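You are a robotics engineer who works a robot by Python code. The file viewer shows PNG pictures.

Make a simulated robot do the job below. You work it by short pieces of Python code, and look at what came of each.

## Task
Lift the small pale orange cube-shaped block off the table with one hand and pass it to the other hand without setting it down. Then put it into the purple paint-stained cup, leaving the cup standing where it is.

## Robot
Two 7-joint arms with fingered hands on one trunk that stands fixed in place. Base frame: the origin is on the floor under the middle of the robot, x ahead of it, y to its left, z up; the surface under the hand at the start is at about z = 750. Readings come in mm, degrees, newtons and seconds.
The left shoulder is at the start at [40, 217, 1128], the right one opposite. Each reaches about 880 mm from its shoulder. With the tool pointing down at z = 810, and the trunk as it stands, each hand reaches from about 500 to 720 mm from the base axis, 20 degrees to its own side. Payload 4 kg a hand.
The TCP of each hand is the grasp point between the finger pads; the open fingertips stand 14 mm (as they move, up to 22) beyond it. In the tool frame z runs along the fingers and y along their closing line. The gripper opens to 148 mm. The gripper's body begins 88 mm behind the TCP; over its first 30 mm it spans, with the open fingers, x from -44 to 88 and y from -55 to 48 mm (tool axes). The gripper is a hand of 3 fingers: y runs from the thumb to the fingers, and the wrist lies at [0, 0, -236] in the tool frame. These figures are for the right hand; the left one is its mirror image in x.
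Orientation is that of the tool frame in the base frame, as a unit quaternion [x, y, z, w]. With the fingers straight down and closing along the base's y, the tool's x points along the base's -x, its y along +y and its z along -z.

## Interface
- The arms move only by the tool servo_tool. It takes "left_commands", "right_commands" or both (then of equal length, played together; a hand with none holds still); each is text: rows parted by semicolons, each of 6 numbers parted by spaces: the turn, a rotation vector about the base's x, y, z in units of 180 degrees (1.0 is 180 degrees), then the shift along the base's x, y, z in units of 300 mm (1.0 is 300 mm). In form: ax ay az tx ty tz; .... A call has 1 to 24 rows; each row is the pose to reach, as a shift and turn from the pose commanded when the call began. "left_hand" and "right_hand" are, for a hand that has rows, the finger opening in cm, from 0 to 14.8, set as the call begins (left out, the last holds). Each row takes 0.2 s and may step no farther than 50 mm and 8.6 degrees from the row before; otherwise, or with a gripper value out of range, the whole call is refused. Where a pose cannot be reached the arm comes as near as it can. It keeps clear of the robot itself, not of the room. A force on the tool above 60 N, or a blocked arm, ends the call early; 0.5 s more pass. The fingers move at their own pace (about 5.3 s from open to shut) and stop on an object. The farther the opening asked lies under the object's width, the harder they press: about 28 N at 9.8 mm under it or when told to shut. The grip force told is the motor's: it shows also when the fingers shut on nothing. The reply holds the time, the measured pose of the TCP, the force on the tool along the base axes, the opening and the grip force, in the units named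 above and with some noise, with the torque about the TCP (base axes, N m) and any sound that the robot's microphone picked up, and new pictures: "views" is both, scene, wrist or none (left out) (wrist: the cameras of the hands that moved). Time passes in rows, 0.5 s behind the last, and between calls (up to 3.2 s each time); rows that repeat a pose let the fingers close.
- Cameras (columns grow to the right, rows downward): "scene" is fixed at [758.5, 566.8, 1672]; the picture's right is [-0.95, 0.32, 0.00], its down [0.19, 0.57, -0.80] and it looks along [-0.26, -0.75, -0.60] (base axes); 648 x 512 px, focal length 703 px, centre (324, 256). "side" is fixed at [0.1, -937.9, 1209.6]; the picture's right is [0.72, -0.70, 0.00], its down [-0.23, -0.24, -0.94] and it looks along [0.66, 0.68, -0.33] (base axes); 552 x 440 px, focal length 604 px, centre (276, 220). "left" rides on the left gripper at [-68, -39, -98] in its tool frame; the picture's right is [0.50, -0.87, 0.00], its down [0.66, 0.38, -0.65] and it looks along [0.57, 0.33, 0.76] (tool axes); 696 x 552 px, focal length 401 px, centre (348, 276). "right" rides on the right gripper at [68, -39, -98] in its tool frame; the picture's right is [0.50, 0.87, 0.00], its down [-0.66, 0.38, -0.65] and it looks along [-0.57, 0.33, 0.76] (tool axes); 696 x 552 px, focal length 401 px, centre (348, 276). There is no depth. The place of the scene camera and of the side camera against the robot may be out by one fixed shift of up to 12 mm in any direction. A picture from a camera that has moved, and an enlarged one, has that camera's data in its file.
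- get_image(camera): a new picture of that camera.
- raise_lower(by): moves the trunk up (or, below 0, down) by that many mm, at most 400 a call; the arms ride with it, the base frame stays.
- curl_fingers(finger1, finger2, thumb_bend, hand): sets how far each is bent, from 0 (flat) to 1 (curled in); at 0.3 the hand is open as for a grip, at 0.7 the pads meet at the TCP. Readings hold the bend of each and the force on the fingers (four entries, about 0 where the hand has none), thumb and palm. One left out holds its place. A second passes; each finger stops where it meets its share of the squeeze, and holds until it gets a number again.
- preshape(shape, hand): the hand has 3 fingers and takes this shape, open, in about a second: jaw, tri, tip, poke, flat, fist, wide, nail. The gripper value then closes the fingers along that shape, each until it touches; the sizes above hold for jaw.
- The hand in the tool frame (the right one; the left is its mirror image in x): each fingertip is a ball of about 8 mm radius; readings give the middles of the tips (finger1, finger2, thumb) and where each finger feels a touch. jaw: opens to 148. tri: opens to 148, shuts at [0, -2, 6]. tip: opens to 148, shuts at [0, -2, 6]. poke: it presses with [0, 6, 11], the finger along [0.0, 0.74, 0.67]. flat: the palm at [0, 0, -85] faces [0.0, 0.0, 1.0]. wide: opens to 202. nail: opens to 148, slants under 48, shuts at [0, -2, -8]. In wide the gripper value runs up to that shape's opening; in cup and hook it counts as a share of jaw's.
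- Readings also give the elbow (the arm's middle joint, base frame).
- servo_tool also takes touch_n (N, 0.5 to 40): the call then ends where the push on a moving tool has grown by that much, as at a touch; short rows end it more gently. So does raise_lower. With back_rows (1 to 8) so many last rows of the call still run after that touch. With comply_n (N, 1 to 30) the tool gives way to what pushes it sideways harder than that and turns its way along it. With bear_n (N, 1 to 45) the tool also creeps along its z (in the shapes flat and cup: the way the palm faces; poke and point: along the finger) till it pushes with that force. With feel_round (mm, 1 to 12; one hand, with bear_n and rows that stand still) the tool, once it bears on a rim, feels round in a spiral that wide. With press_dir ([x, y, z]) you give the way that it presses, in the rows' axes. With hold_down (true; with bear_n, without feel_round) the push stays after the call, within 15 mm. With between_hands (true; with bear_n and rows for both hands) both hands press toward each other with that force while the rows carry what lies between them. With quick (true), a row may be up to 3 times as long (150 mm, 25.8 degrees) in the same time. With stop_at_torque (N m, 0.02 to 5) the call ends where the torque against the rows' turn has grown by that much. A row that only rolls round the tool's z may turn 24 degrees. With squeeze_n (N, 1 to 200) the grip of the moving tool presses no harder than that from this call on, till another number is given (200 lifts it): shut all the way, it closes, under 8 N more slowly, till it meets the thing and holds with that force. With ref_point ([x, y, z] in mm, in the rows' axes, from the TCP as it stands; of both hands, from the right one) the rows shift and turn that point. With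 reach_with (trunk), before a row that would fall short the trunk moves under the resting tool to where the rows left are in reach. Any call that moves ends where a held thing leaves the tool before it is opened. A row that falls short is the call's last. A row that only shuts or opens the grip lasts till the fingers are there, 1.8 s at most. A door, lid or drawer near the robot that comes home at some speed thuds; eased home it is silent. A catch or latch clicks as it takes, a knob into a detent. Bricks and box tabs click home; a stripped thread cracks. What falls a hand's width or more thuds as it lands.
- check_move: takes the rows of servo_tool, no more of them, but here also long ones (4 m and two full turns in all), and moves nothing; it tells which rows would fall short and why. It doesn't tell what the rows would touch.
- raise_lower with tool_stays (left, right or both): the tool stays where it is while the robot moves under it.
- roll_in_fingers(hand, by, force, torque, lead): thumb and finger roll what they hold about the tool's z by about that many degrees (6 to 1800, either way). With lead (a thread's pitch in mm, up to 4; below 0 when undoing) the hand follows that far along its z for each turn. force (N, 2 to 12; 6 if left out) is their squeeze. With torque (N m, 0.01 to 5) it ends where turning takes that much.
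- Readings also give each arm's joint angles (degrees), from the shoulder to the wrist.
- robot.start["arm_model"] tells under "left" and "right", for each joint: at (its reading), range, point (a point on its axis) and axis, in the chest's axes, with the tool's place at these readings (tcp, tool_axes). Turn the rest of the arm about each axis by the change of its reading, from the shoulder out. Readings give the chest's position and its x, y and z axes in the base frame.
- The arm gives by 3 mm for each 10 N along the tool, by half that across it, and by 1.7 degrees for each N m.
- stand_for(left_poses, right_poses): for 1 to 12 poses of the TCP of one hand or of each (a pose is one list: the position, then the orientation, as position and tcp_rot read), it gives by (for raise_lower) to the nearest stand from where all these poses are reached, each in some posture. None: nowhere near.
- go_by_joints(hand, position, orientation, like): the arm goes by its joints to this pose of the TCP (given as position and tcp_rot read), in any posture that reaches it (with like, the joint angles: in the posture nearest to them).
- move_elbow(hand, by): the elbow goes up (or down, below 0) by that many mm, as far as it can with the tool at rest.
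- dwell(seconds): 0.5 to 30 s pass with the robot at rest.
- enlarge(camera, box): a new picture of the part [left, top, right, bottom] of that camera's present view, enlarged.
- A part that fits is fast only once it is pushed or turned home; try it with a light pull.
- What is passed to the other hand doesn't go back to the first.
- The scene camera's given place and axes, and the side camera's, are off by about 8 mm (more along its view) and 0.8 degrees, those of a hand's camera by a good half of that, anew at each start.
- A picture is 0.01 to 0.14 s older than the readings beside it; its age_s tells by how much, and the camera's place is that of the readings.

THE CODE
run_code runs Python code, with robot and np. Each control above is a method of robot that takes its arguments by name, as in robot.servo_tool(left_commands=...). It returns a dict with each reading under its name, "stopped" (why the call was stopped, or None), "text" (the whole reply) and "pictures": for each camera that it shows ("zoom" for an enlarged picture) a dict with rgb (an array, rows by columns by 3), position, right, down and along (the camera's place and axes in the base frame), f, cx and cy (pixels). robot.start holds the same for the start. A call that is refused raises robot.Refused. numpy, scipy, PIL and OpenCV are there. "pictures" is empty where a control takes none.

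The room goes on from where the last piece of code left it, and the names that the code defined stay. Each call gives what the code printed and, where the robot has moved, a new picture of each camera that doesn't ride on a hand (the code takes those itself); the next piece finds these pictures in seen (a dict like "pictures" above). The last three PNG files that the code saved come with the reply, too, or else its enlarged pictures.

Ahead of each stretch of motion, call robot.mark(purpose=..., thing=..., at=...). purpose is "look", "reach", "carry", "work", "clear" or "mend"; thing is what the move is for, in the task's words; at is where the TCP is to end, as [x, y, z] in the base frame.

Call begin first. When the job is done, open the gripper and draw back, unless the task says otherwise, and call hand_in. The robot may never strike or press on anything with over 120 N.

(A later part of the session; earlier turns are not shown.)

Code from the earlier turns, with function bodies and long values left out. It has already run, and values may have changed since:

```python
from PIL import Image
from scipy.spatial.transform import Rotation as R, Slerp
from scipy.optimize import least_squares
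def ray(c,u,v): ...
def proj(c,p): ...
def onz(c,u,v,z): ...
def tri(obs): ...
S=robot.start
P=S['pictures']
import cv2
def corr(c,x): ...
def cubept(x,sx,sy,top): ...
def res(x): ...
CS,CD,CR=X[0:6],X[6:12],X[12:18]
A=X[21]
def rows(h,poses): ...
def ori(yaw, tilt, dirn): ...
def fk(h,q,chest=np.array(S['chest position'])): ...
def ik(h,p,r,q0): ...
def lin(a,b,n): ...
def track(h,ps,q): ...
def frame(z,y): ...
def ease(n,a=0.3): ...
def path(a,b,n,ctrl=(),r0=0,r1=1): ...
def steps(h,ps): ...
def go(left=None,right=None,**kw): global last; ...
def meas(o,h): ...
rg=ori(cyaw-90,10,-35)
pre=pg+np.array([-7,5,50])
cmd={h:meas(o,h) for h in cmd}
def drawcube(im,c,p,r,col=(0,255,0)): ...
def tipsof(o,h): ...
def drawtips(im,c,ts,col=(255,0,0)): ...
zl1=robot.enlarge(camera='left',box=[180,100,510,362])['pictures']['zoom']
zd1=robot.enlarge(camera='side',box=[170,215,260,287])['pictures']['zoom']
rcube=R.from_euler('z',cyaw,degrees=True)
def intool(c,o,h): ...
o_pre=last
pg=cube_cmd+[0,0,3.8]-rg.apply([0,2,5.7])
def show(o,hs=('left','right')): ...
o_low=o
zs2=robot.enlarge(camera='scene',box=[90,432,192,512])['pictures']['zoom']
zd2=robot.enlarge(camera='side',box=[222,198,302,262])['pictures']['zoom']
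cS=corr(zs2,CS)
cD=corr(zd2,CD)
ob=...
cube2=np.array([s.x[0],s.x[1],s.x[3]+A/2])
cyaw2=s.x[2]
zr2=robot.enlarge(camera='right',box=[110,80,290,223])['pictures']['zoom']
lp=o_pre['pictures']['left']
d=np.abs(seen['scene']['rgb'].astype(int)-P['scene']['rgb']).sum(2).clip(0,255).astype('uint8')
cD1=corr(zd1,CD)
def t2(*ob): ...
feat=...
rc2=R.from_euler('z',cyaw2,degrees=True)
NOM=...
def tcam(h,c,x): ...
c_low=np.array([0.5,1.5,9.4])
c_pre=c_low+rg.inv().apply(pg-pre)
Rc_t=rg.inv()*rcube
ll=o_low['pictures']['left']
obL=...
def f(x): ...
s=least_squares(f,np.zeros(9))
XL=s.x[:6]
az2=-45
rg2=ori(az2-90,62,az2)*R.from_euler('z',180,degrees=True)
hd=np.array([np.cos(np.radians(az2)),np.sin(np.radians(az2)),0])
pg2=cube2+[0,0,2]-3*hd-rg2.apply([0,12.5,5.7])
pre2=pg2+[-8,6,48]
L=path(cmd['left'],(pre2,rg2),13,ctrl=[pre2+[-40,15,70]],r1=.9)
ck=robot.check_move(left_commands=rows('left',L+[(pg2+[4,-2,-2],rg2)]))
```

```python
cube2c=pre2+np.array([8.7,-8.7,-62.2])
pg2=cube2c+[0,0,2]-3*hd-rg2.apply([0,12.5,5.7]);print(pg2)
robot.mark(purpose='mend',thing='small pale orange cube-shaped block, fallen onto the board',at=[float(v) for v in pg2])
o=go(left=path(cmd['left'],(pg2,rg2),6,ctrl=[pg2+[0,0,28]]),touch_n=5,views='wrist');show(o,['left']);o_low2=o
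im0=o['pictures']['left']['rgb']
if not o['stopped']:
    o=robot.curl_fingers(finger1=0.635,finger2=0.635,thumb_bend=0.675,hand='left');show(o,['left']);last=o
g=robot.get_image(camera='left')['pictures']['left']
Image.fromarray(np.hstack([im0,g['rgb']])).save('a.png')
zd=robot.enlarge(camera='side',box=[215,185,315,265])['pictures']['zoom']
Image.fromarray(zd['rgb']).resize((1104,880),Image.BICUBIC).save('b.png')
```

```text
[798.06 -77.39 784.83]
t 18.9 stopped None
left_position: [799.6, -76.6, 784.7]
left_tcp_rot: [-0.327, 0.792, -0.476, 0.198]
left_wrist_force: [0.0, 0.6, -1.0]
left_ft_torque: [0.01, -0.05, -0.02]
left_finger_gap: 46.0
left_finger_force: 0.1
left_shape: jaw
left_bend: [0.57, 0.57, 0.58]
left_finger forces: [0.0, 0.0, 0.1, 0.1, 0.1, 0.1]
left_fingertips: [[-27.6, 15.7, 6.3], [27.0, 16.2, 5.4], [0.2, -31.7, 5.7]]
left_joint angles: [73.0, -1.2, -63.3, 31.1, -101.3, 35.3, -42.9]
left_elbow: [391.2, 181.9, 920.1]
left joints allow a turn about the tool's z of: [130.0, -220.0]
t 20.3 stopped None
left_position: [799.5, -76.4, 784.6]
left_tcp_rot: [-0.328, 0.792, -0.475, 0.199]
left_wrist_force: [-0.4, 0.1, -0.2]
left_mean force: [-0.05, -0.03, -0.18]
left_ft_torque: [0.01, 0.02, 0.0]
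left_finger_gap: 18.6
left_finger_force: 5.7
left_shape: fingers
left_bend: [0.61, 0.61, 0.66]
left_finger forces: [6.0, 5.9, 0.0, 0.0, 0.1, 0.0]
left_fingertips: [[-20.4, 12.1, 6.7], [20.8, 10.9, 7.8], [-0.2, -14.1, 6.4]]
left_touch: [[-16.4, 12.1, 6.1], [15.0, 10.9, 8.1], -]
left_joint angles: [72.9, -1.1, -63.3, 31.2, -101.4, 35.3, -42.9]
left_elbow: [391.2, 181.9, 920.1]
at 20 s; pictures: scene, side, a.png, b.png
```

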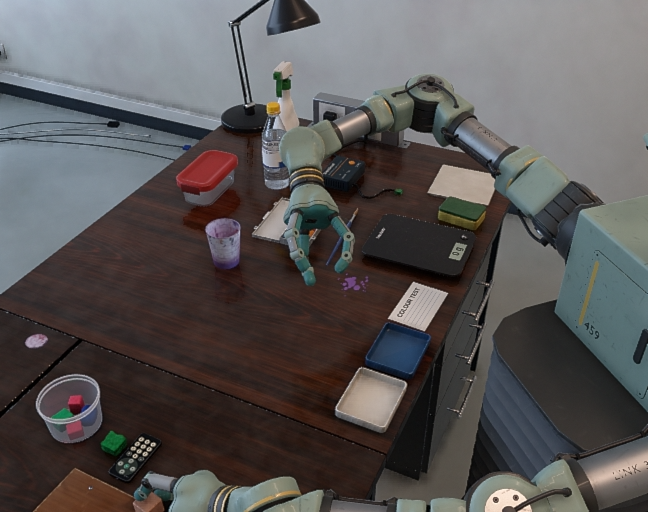

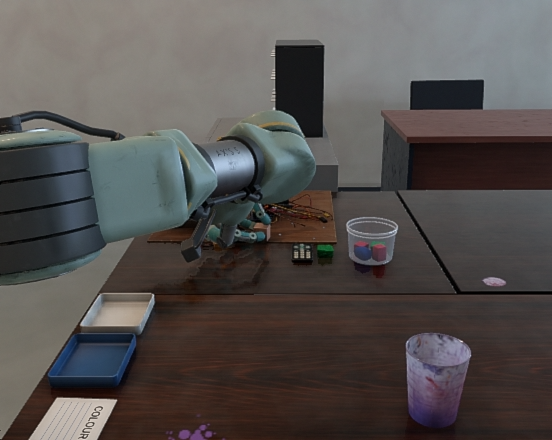

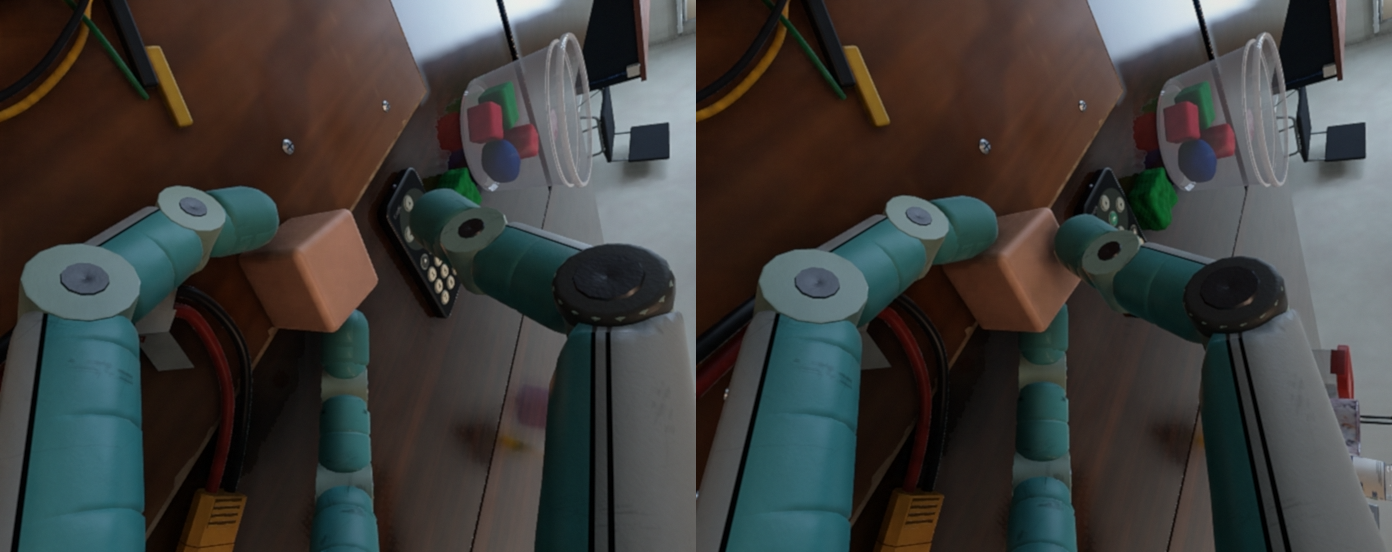

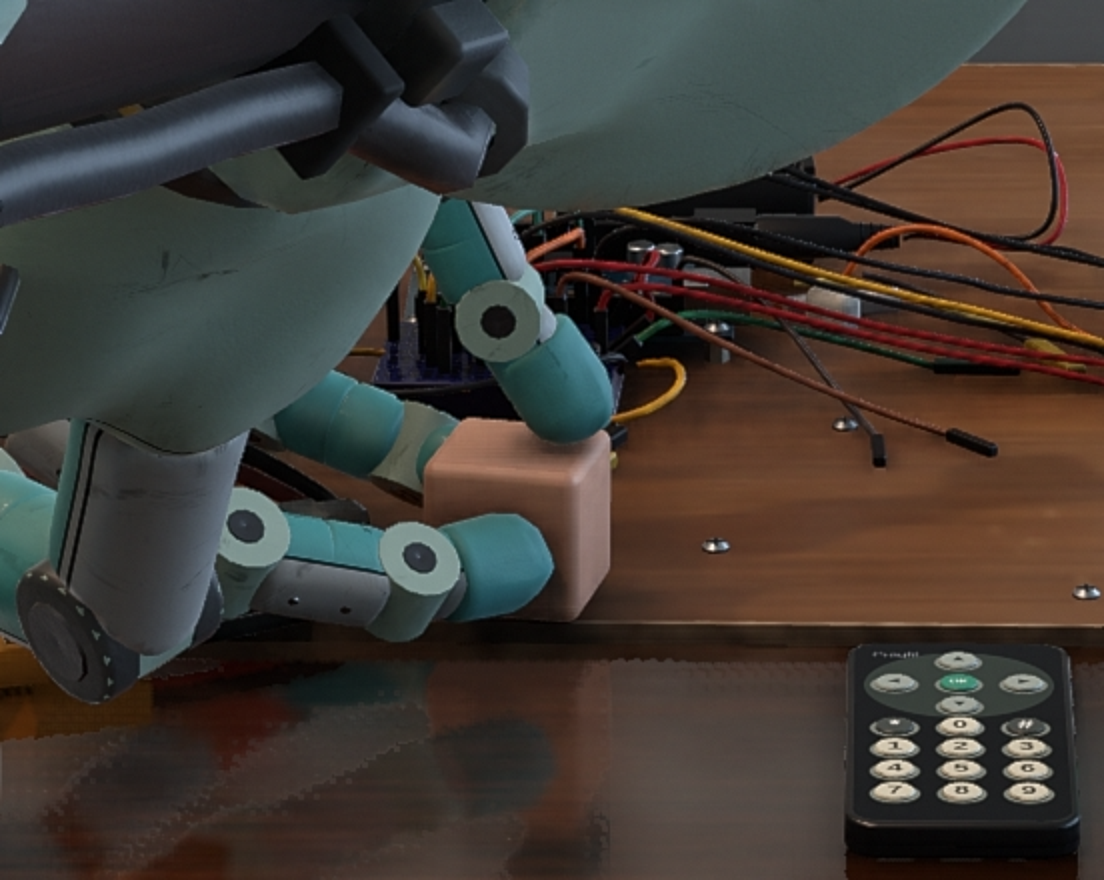

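```python
def brief(o,h):
    print('t',o['time_s'],o['stopped'],o[h+'_position'],'F',o[h+'_wrist_force'],'bend',o[h+'_bend'],'ff',o[h+'_finger forces'],'\n   tips',o[h+'_fingertips'],'touch',o.get(h+'_touch'))
robot.mark(purpose='mend',thing='small pale orange cube-shaped block, lifted again',at=[float(v) for v in pg2+[-3,2,15]])
o=robot.curl_fingers(thumb_bend=0.705,hand='left');brief(o,'left');last=o
g0=robot.get_image(camera='left')['pictures']['left']
if min(o['left_finger forces'][:2])>3:
    o=go(left=path(cmd['left'],(pg2+[-3,2,15],rg2),3),views='wrist');brief(o,'left')
g1=robot.get_image(camera='left')['pictures']['left']
Image.fromarray(np.hstack([g0['rgb'],g1['rgb']])).save('a.png')
zd=robot.enlarge(camera='side',box=[215,185,315,265])['pictures']['zoom']
Image.fromarray(zd['rgb']).resize((1104,880),Image.BICUBIC).save('b.png')
zl3=robot.enlarge(camera='left',box=[200,170,440,360])['pictures']['zoom']
Image.fromarray(zl3['rgb']).resize((1392,1104),Image.BICUBIC).save('c.png')
```

```text
t 21.2 None [799.9, -77.2, 785.5] F [-0.8, -0.1, 2.3] bend [0.6, 0.6, 0.7] ff [2.1, 2.8, 0.1, 0.0, 5.1, 0.0] 
   tips [[-21.6, 11.3, 7.4], [22.9, 13.3, 6.7], [-0.4, -8.0, 7.2]] touch [[-14.7, 12.8, 6.3], [14.9, 11.8, 8.4], [0.1, -3.3, 8.2]]
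at 21 s; pictures: scene, side, a.png, b.png, c.png
```

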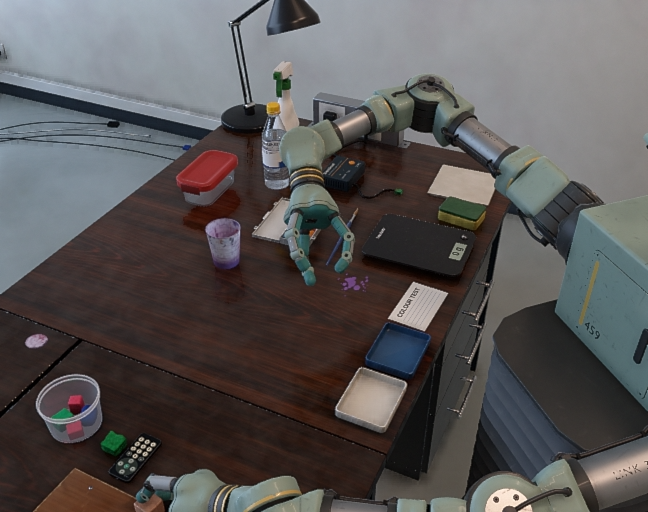

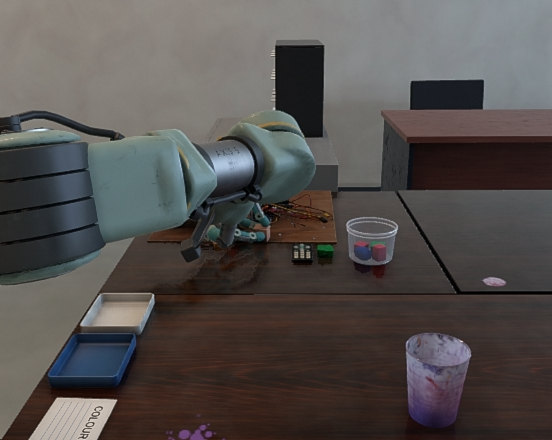

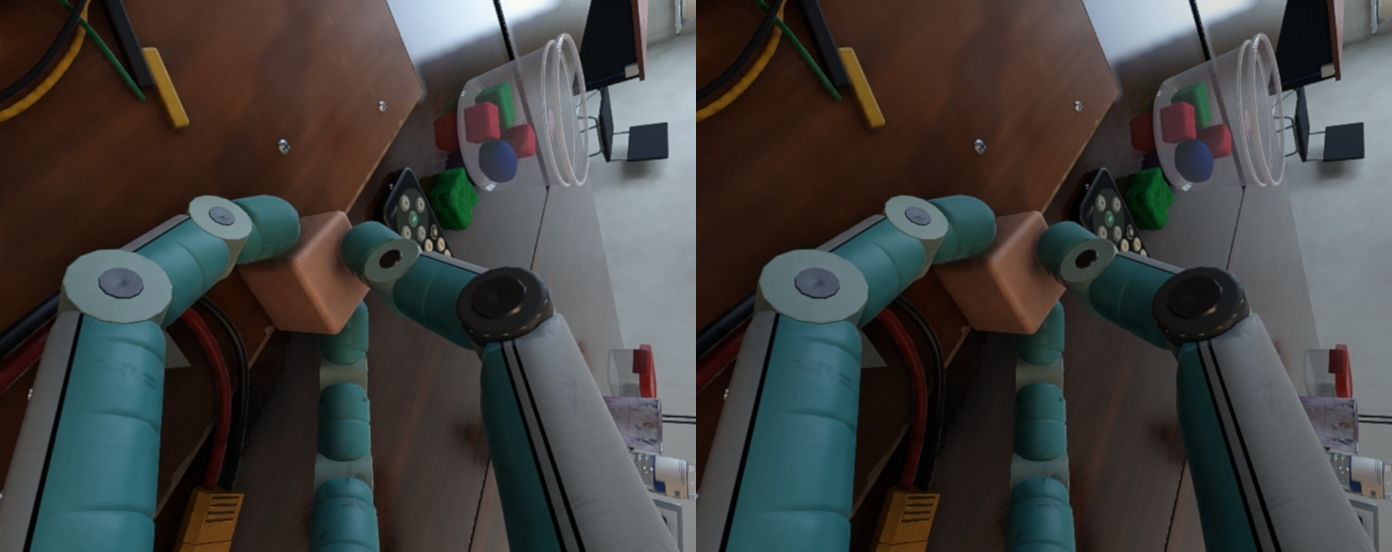

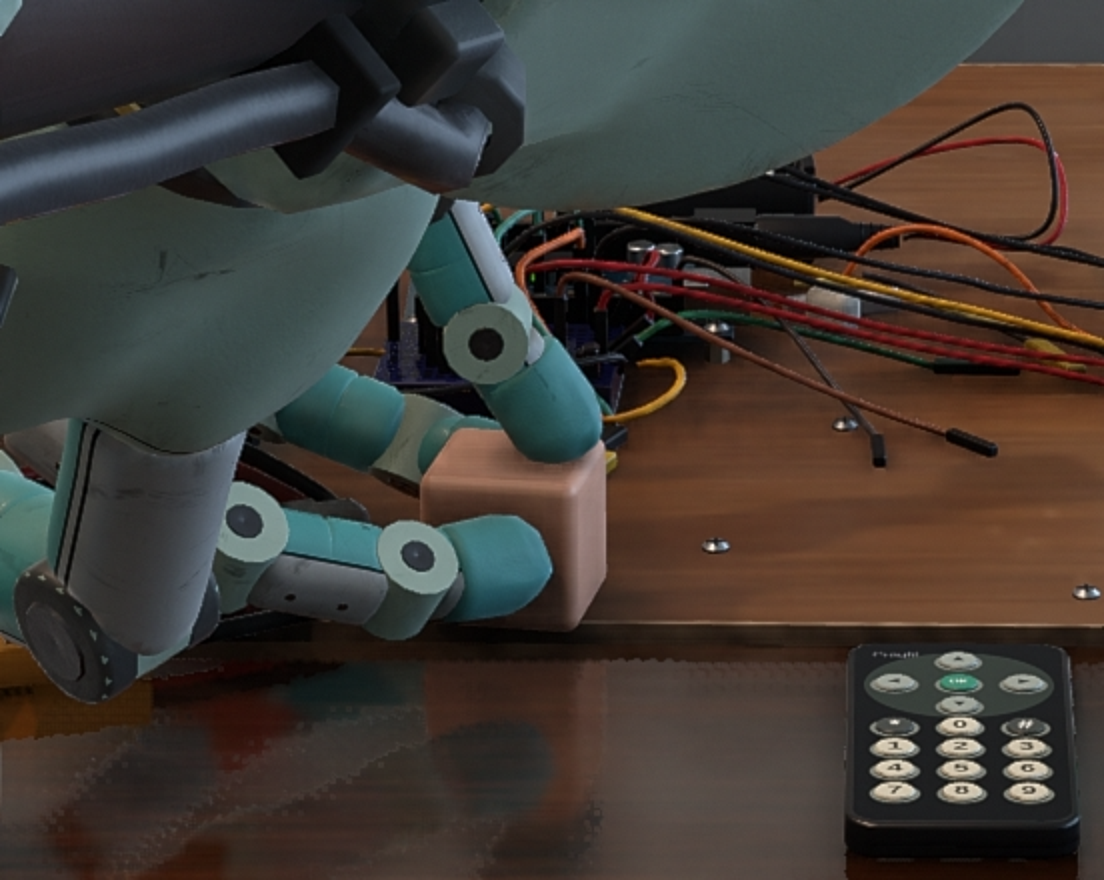

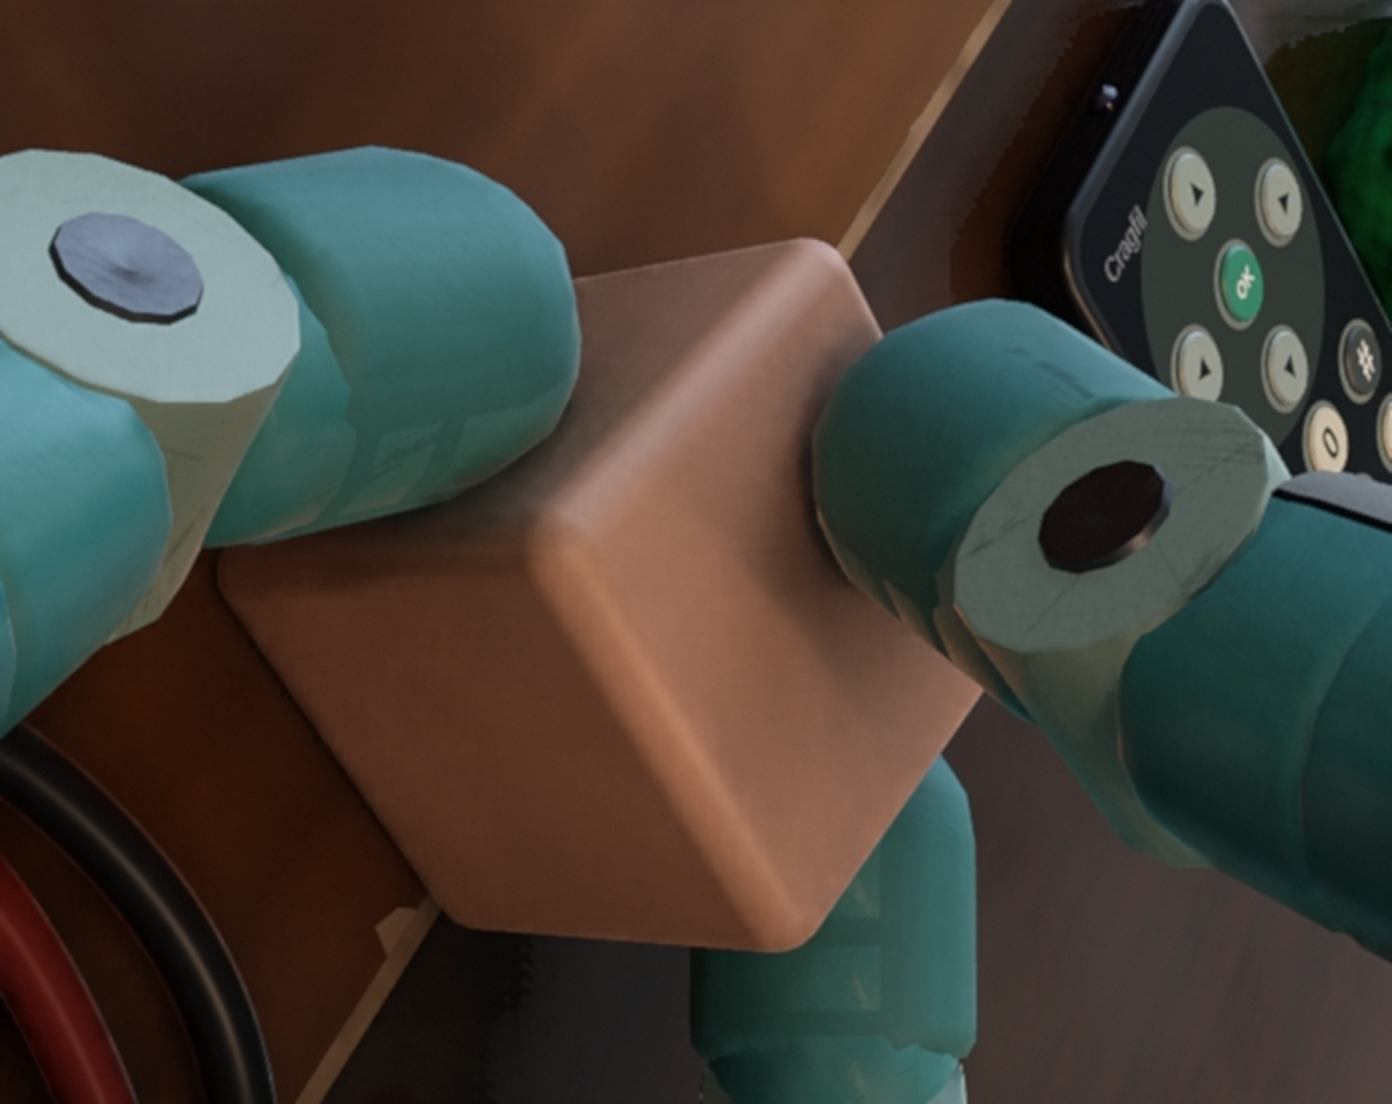

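```python
print(last['text'])
o=robot.curl_fingers(finger1=0.635,finger2=0.635,hand='left');brief(o,'left');last=o;print(o['left_finger_force'])
g0=robot.get_image(camera='left')['pictures']['left']
if min(o['left_finger forces'][:2])>4:
    o=go(left=path(cmd['left'],(pg2+[-3,2,15],rg2),3),views='wrist');brief(o,'left');print(o['left_finger_force'])
g1=robot.get_image(camera='left')['pictures']['left']
Image.fromarray(np.hstack([g0['rgb'],g1['rgb']])).save('a.png')
zd=robot.enlarge(camera='side',box=[215,185,315,265])['pictures']['zoom']
Image.fromarray(zd['rgb']).resize((1104,880),Image.BICUBIC).save('b.png')
zl3=robot.enlarge(camera='left',box=[200,170,440,360])['pictures']['zoom']
Image.fromarray(zl3['rgb']).resize((1392,1104),Image.BICUBIC).save('c.png')
```

```text
time_s: 21.2
left_position: [799.9, -77.2, 785.5]
left_tcp_rot: [-0.325, 0.791, -0.478, 0.199]
left_wrist_force: [-0.8, -0.1, 2.3]
left_mean force: [0.24, 0.03, 1.24]
left_ft_torque: [-0.03, -0.06, -0.02]
left_finger_gap: 14.3
left_finger_force: 4.6
left_shape: fingers
left_bend: [0.6, 0.6, 0.7]
left_finger forces: [2.1, 2.8, 0.1, 0.0, 5.1, 0.0]
left_fingertips: [[-21.6, 11.3, 7.4], [22.9, 13.3, 6.7], [-0.4, -8.0, 7.2]]
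left_touch: [[-14.7, 12.8, 6.3], [14.9, 11.8, 8.4], [0.1, -3.3, 8.2]]
left_joint angles: [73.0, -1.1, -63.3, 31.2, -101.3, 35.3, -42.9]
left_elbow: [393.9, 182.8, 921.5]
right_position: [462.5, -304.4, 956.0]
right_tcp_rot: [-0.043, 0.853, 0.503, 0.135]
right_wrist_force: [0.9, 0.4, -0.7]
right_mean force: [0.36, 0.0, 0.1]
right_ft_torque: [0.02, -0.01, -0.03]
right_finger_gap: 56.5
right_finger_force: 0.2
right_shape: jaw
right_bend: [0.55, 0.55, 0.55]
right_finger forces: [0.0, 0.0, 0.0, 0.0, 0.0, 0.1]
right_fingertips: [[31.4, 18.5, 6.0], [-31.4, 18.5, 6.2], [0.1, -35.6, 6.0]]
right_joint angles: [-43.3, 106.7, 39.9, 96.9, -36.3, 71.8, 60.6]
right_elbow: [144.2, -561.5, 1087.3]
trunk travel left (down, up): [-185.0, 321.0]
chest position: [4.0, -3.0, 1014.0]
chest axes: [[1.0, 0.0, -0.0041], [0.0, 1.0, 0.0021], [0.0041, -0.0021, 1.0]]
t 22.6 None [800.0, -77.2, 785.0] F [-0.1, -0.4, 3.1] bend [0.61, 0.61, 0.7] ff [4.7, 4.6, 0.0, 0.0, 4.9, 0.1] 
   tips [[-21.2, 11.0, 7.5], [20.5, 11.7, 6.3], [-0.1, -9.1, 6.4]] touch [[-15.4, 13.0, 6.3], [15.6, 12.3, 8.4], [0.2, -3.0, 8.5]]
7.2
t 23.8 None [794.9, -75.3, 799.2] F [-0.8, 0.7, 0.4] bend [0.62, 0.61, 0.7] ff [5.2, 5.4, 0.1, 0.0, 2.6, 0.0] 
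   tips [[-19.9, 11.2, 6.3], [22.3, 9.9, 7.1], [-0.1, -9.1, 6.4]] touch [[-14.1, 10.8, 6.3], [17.0, 9.4, 8.3], [-0.6, -4.3, 8.6]]
6.8
at 24 s; pictures: scene, side, a.png, b.png, c.png
```

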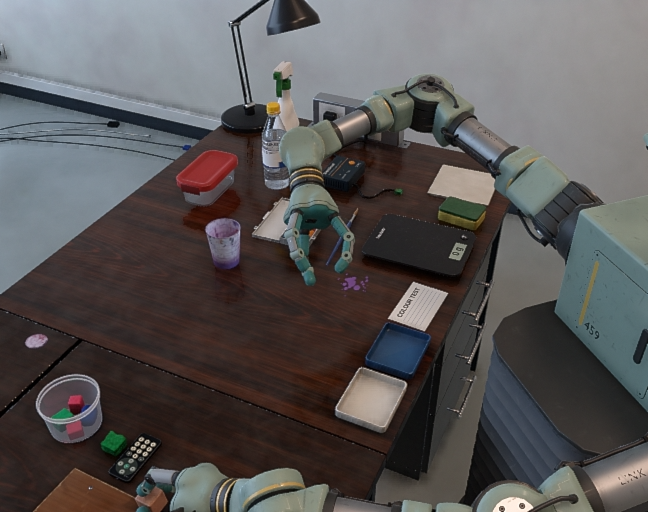

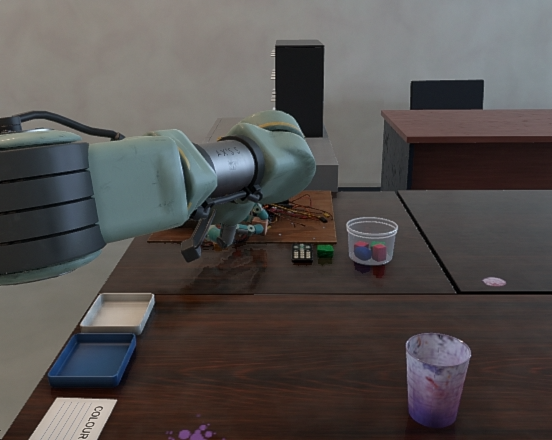

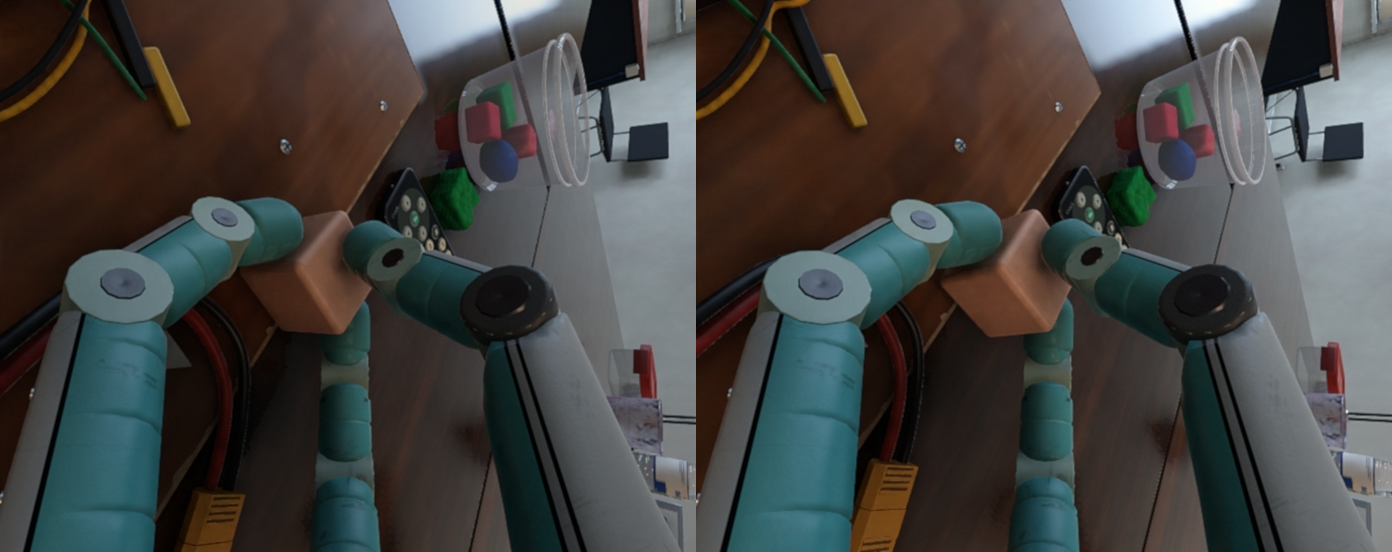

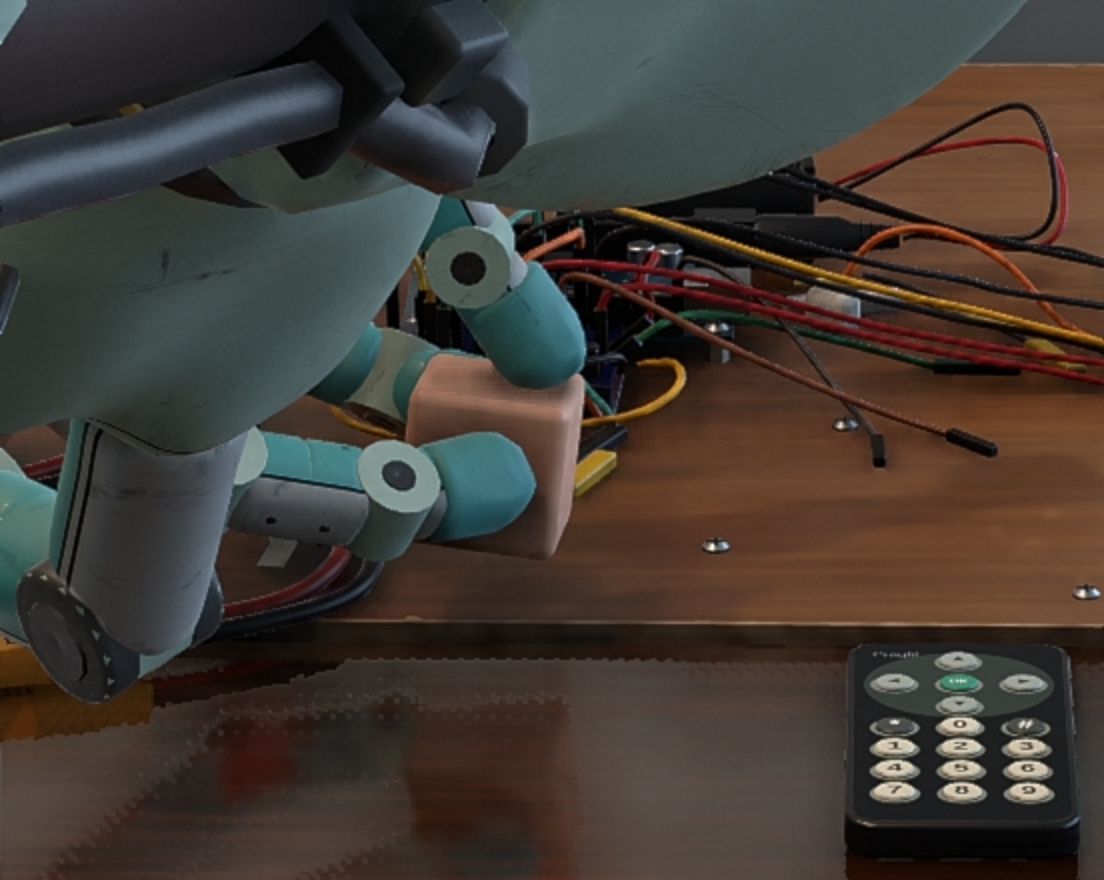

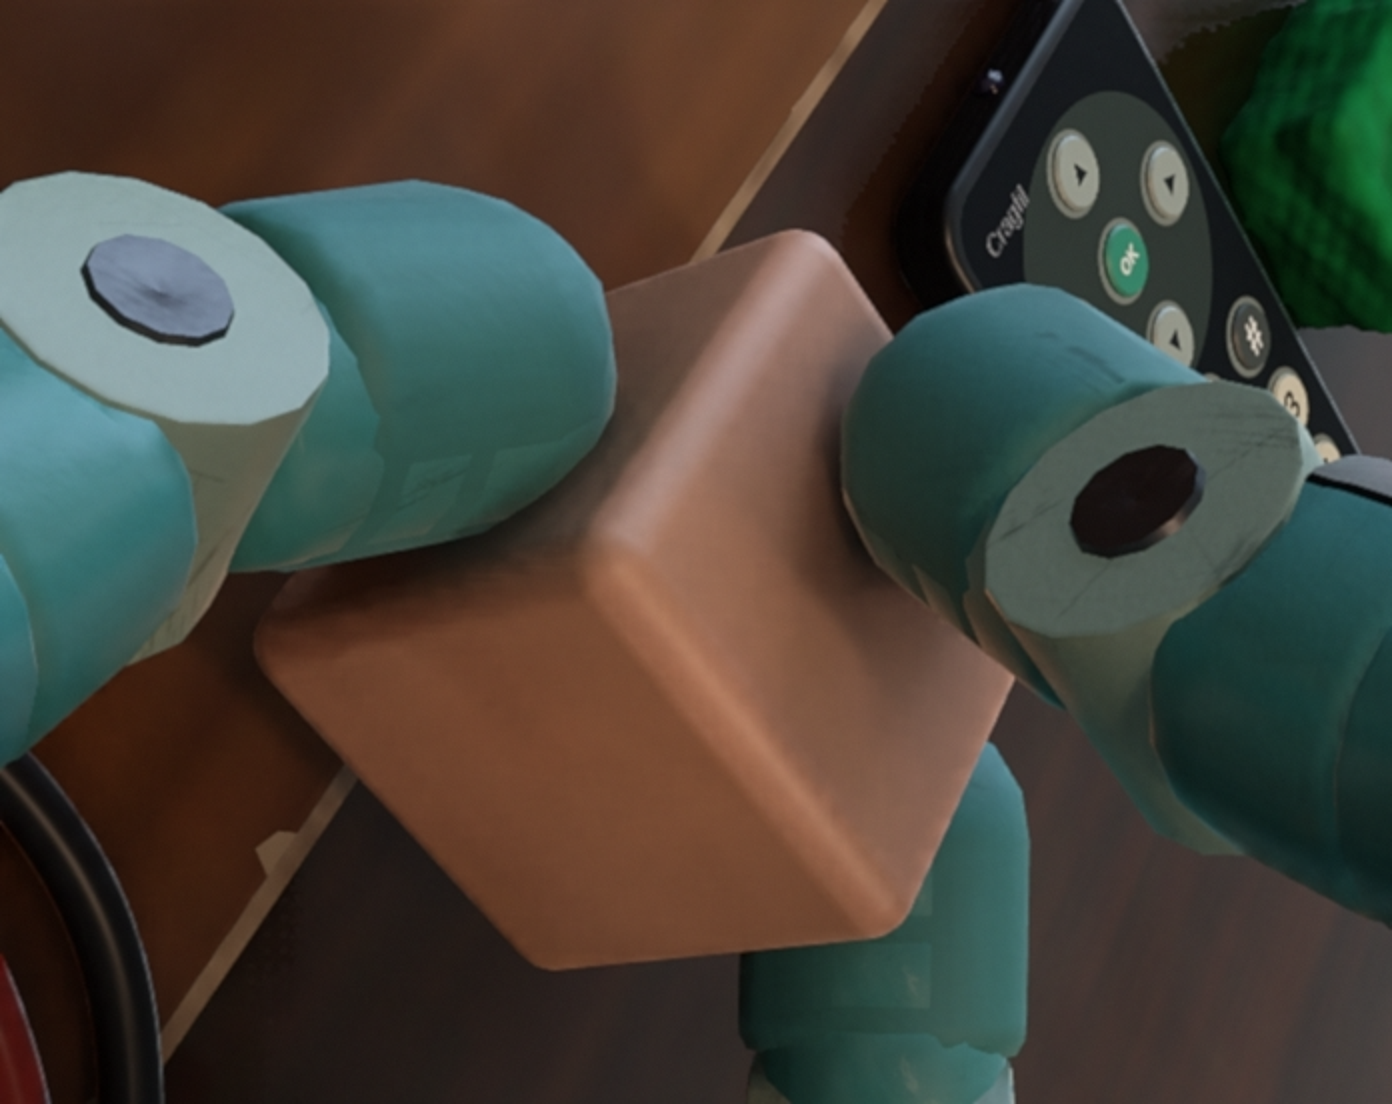

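```python
def raysd(o,d,p,r,a=30.,rho=2.2):
    o=r.inv().apply(o-p);d=r.inv().apply(d);t0=-o@d
    q=np.abs(o+np.outer(t0+np.linspace(-28,28,561),d))-(a/2-rho)
    return (np.linalg.norm(np.maximum(q,0),axis=1)+np.minimum(q.max(1),0)).min()-rho
def fitcube(views,p0,r0,corner=None):
    rays=[(ray(c,u/2,v/2),sg) for c,pts,sg in views for u,v in pts]
    def f(x):
        r=R.from_rotvec(x[3:],degrees=True)*r0
        e=[raysd(o,d,x[:3],r)/sg for (o,d),sg in rays]
        if corner:
            c,k,uv=corner;e+=list((proj(c,x[:3]+r.apply(np.array(k)*14.07))-np.array(uv)/2)/6)
        return np.r_[e,(x[:3]-p0)/10,x[3:]/30]
    s=least_squares(f,np.r_[p0,0,0,0],diff_step=None,x_scale=1.0)
    return s.x[:3],R.from_rotvec(s.x[3:],degrees=True)*r0,s
c=tcam('left',zl3,XL)
sil=[(612,291),(770,235),(850,272),(890,338),(1010,686),(915,895),(850,940),(580,967),(510,940),(275,680),(268,610),(289,578)]
cl,rcl,s=fitcube([(c,sil,.15)],np.array([0,12,7.]),R.from_euler('x',20,degrees=True),(c,(-1,-1,-1),(605,548)))
print(cl,rcl.as_rotvec(degrees=True),s.fun)
print([rcl.inv().apply(np.array(t)-cl) for t in last['left_touch']])
ql=np.array(last['left_joint angles']);qr=np.array(last['right_joint angles'])
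upv=np.array(S['chest position'])-np.array(last['chest position'])
bR=np.array([.866,-.5,0]);uR=np.array([.5,.866,0])
def right_for(rc,sgn):
    z=-rc.apply([0,1,0]);b=sgn*rc.apply([1,0,0]);u=np.cross(z,b)
    return frame(z,-.5*b+.866*u)
H=np.array([570,-250,870.])
for azl,ell,azr in [(-55,-25,70),(-65,-30,75),(-60,-35,60),(-70,-20,70),(-60,-20,60)]:
    zL=R.from_euler('yz',[-ell,azl],degrees=True).apply([1,0,0])
    best=None
    for ro in np.arange(-180,180,1.):
        rl=frame(zL,[0,0,-1])*R.from_euler('z',ro,degrees=True);z=-(rl*rcl).apply([0,1,0])
        if z[2]<0:
            e=abs(np.degrees(np.arctan2(z[1],z[0]))-azr)
            if best is None or e<best[0]: best=(e,rl,z,ro)
    _,rl,z,ro=best;pl=H-rl.apply(cl)
    print('---',azl,ell,azr,'roll',ro,'zR',z,'turnL',np.degrees((rl*cmd['left'][1].inv()).magnitude()))
    print(' L',*ik('left',pl+upv,rl,ql+[0,0,0,0,0,0,100]), 'cam',rl.apply(NOM['left']['position']))
    for sgn in (1,-1):
        rr=right_for(rl*rcl,sgn);prr=H-rr.apply(12*bR+[0,0,9])
        q,e=ik('right',prr+upv,rr,qr)
        print(' R',sgn,round(np.degrees((rr*cmd['right'][1].inv()).magnitude())),q,round(e,1),'cam',rr.apply(NOM['right']['position']))
        print('   ',robot.check_move(left_commands=rows('left',[(pl,rl),(pl,rl)]),right_commands=rows('right',[(prr-z*45,rr),(prr,rr)]))['text'].split('left fingertips')[0][:300])
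```

```text
[ 3.24 13.67 11.14] [21.53  6.5  -3.  ] [ 0.14  0.3   0.29 -0.96 -0.06  0.05  0.63  0.28 -0.39 -0.51 -0.47  0.63 -0.3   0.64  0.32  0.17  0.41  0.05  0.23 -0.06]
[array([-16.54,  -5.67,  -5.16]), array([14.13, -4.  ,  0.33]), array([ -2.96, -17.89,   3.89])]
--- -55 -25 70 roll -119.0 zR [ 0.32  0.89 -0.31] turnL 114.77679027318126
 L [  61.15   -0.88  -60.12   92.11 -164.     66.4   124.58] 0.02674264236557077 cam [-69.1  101.12 -29.79]
 R 1 171 [-57.87 138.13   6.61  85.43  30.73  72.51 172.  ] 0.0 cam [ 12.23 -81.22  95.61]
    every row is in reach

 R -1 15 [-66.   124.36  37.51  82.97   3.75  58.83  20.79] 0.0 cam [-75.94 -94.58 -34.24]
    every row is in reach

--- -65 -30 75 roll -138.0 zR [ 0.23  0.86 -0.46] turnL 128.8789297088834
 L [  66.59    0.42  -61.22   85.41 -143.76   63.81  129.48] 0.02218834519289858 cam [-73.88 100.9  -15.68]
 R 1 175 [ -66.    124.36   41.41   82.22  -13.61   61.01 -132.33] 0.1 cam [ 39.05 -74.85  93.59]
    every row is in reach

 R -1 6 [-66.   127.39  41.74  77.59 -13.06  64.11  47.78] 0.0 cam [-83.5  -94.35  -3.45]
    every row is in reach

--- -60 -35 60 roll -108.0 zR [ 0.5   0.86 -0.08] turnL 100.8861608242792
 L [  76.04    0.89  -71.47   84.45 -142.63   63.63  113.29] 0.019734710739313297 cam [-48.2  116.27  -6.67]
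 R 1 176 [-63.7  129.51  14.72  93.5   44.95  68.28 161.69] 0.0 cam [  -8.65 -101.74   73.9 ]
    every row is in reach

 R -1 28 [-66.   123.18  27.62  91.38  35.71  58.75  -4.57] 0.0 cam [-88.8  -68.46 -57.56]
    every row is in reach

--- -70 -20 70 roll -142.0 zR [ 0.28  0.75 -0.61] turnL 132.8043396607236
 L [  59.27    1.27  -55.92   84.39 -134.79   52.59  121.59] 0.022522510058612527 cam [-67.88 100.28 -34.98]
 R 1 176 [ -66.    120.62   52.41   89.6   -38.24   52.45 -106.6 ] 0.0 cam [ 34.38 -58.38 106.28]
    every row is in reach

 R -1 13 [-61.13 126.17  44.07  85.12 -28.17  53.27  66.88] 0.0 cam [-88.81 -88.51  12.85]
    every row is in reach

--- -60 -20 60 roll -112.0 zR [ 0.48  0.84 -0.27] turnL 106.67905881785823
 L [  57.3    -0.11  -56.29   90.52 -156.16   57.61  109.1 ] 0.021570241867458276 cam [-50.06 108.67 -39.64]
 R 1 166 [-55.55 131.86   9.88  95.9   43.41  57.35 160.91] 0.0 cam [-12.3  -79.97  96.64]
    every row is in reach

 R -1 24 [-66.   117.57  41.14  94.47  12.7   40.41  14.81] 0.0 cam [-82.36 -84.46 -44.38]
    every row is in reach
at 24 s; pictures: scene, side
```

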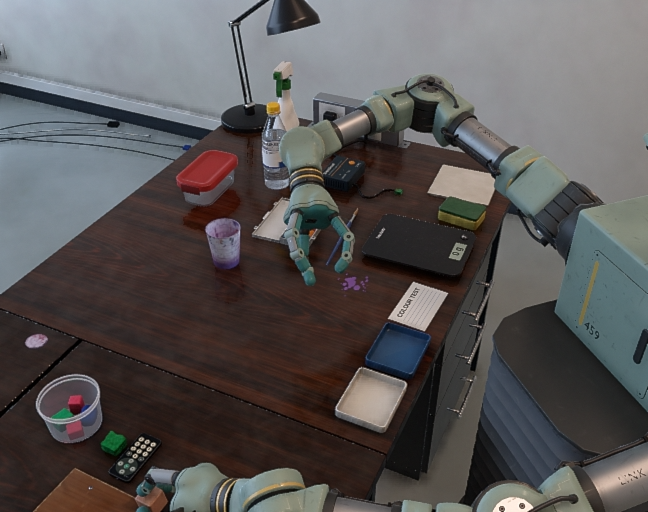

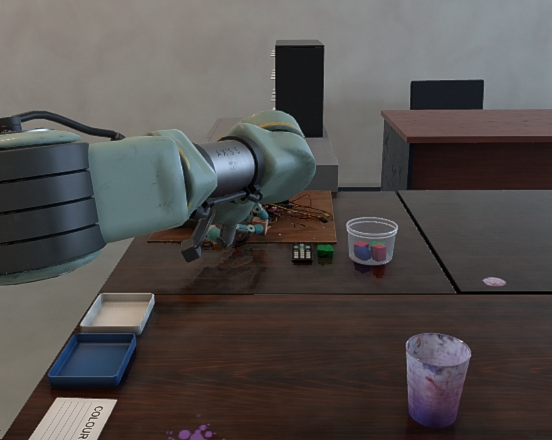

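```python
cl=np.array([2,12.8,9.3])
H=np.array([570,-262,862.])
zL=R.from_euler('yz',[31,-64],degrees=True).apply([1,0,0])
rl=frame(zL,[0,0,-1])*R.from_euler('z',-130,degrees=True);pl=H-rl.apply(cl)
rr=right_for(rl*rcl,-1);zR=rr.apply([0,0,1]);prr=H-rr.apply(12*bR+[0,0,9]);prpre=prr-50*zR
print(zR,pl,prpre)
n=22
L=path(cmd['left'],(pl,rl),n,ctrl=[cmd['left'][0]+[-45,-5,85]],r0=.04)
Rr_=path(cmd['right'],(prpre,rr),n,ctrl=[prpre-zR*60])
print(steps('left',L),steps('right',Rr_),min((p+r.apply(NOM['left']['position']))[2] for p,r in L))
ck=robot.check_move(left_commands=rows('left',L+[L[-1]]),right_commands=rows('right',Rr_+[(prr,rr)]));print(ck['text'])
if 'every row' in ck['text'] and steps('left',L)[1]<8.5:
    robot.mark(purpose='carry',thing='small pale orange cube-shaped block, to the other hand',at=[float(v) for v in pl])
    o=go(left=L,right=Rr_,right_hand=7.0,views='wrist');show(o);o_ho=o
    zl4=robot.enlarge(camera='left',box=[200,170,440,360])['pictures']['zoom']
    zr4=robot.enlarge(camera='right',box=[200,60,500,298])['pictures']['zoom']
    Image.fromarray(np.hstack([o['pictures']['left']['rgb'],o['pictures']['right']['rgb']])).save('a.png')
    Image.fromarray(zl4['rgb']).resize((1392,1104),Image.BICUBIC).save('b.png')
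    Image.fromarray(zr4['rgb']).resize((1392,1104),Image.BICUBIC).save('c.png')
```

```text
[ 0.31  0.87 -0.37] [ 571.96 -246.58  858.42] [ 560.05 -313.06  892.32]
(np.float64(23.090868950605884), np.float64(7.343185889891111)) (np.float64(9.7668669184574), np.float64(0.5312294199930914)) 842.6133233307852
every row is in reach
left fingertips at the last pose, as now bent (base frame): [[554.0, -257.0, 848.0], [587.0, -260.0, 875.0], [580.0, -246.0, 850.0]]
right fingertips at the last pose, as now bent (base frame): [[545.0, -248.0, 880.0], [603.0, -261.0, 899.0], [584.0, -278.0, 842.0]]
t 29.4 stopped None
left_position: [572.5, -246.7, 858.8]
left_tcp_rot: [0.852, -0.18, 0.303, 0.387]
left_wrist_force: [0.2, 0.0, 0.0]
left_ft_torque: [0.02, -0.01, 0.0]
left_finger_gap: 13.1
left_finger_force: 7.5
left_shape: fingers
left_bend: [0.61, 0.6, 0.7]
left_finger forces: [6.2, 6.2, 0.0, 0.0, 2.3, 0.0]
left_fingertips: [[-20.3, 11.5, 7.7], [22.4, 12.3, 7.6], [-0.2, -7.7, 6.2]]
left_touch: [[-13.8, 11.5, 6.4], [16.2, 11.9, 8.0], [-0.2, -2.0, 8.9]]
left_joint angles: [62.8, -4.2, -55.3, 83.8, -151.2, 70.4, 116.6]
left_elbow: [367.2, 166.1, 863.4]
right_position: [560.1, -310.5, 894.3]
right_tcp_rot: [0.008, 0.828, 0.53, 0.182]
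right_wrist_force: [-0.2, -0.2, 0.1]
right_ft_torque: [0.0, 0.02, 0.02]
right_finger_gap: 69.8
right_finger_force: 0.1
right_shape: jaw
right_bend: [0.51, 0.51, 0.51]
right_finger forces: [0.0, 0.1, 0.1, 0.0, 0.0, 0.0]
right_fingertips: [[38.0, 21.2, 5.4], [-36.8, 21.7, 6.0], [0.1, -42.7, 6.0]]
right_joint angles: [-59.3, 120.9, 32.4, 79.9, -5.9, 66.9, 35.3]
right_elbow: [220.5, -524.9, 1099.2]
left joints allow a turn about the tool's z of: [360.0, -70.0]
right joints allow a turn about the tool's z of: [170.0, -210.0]
at 29 s; pictures: scene, side, a.png, b.png, c.png
```

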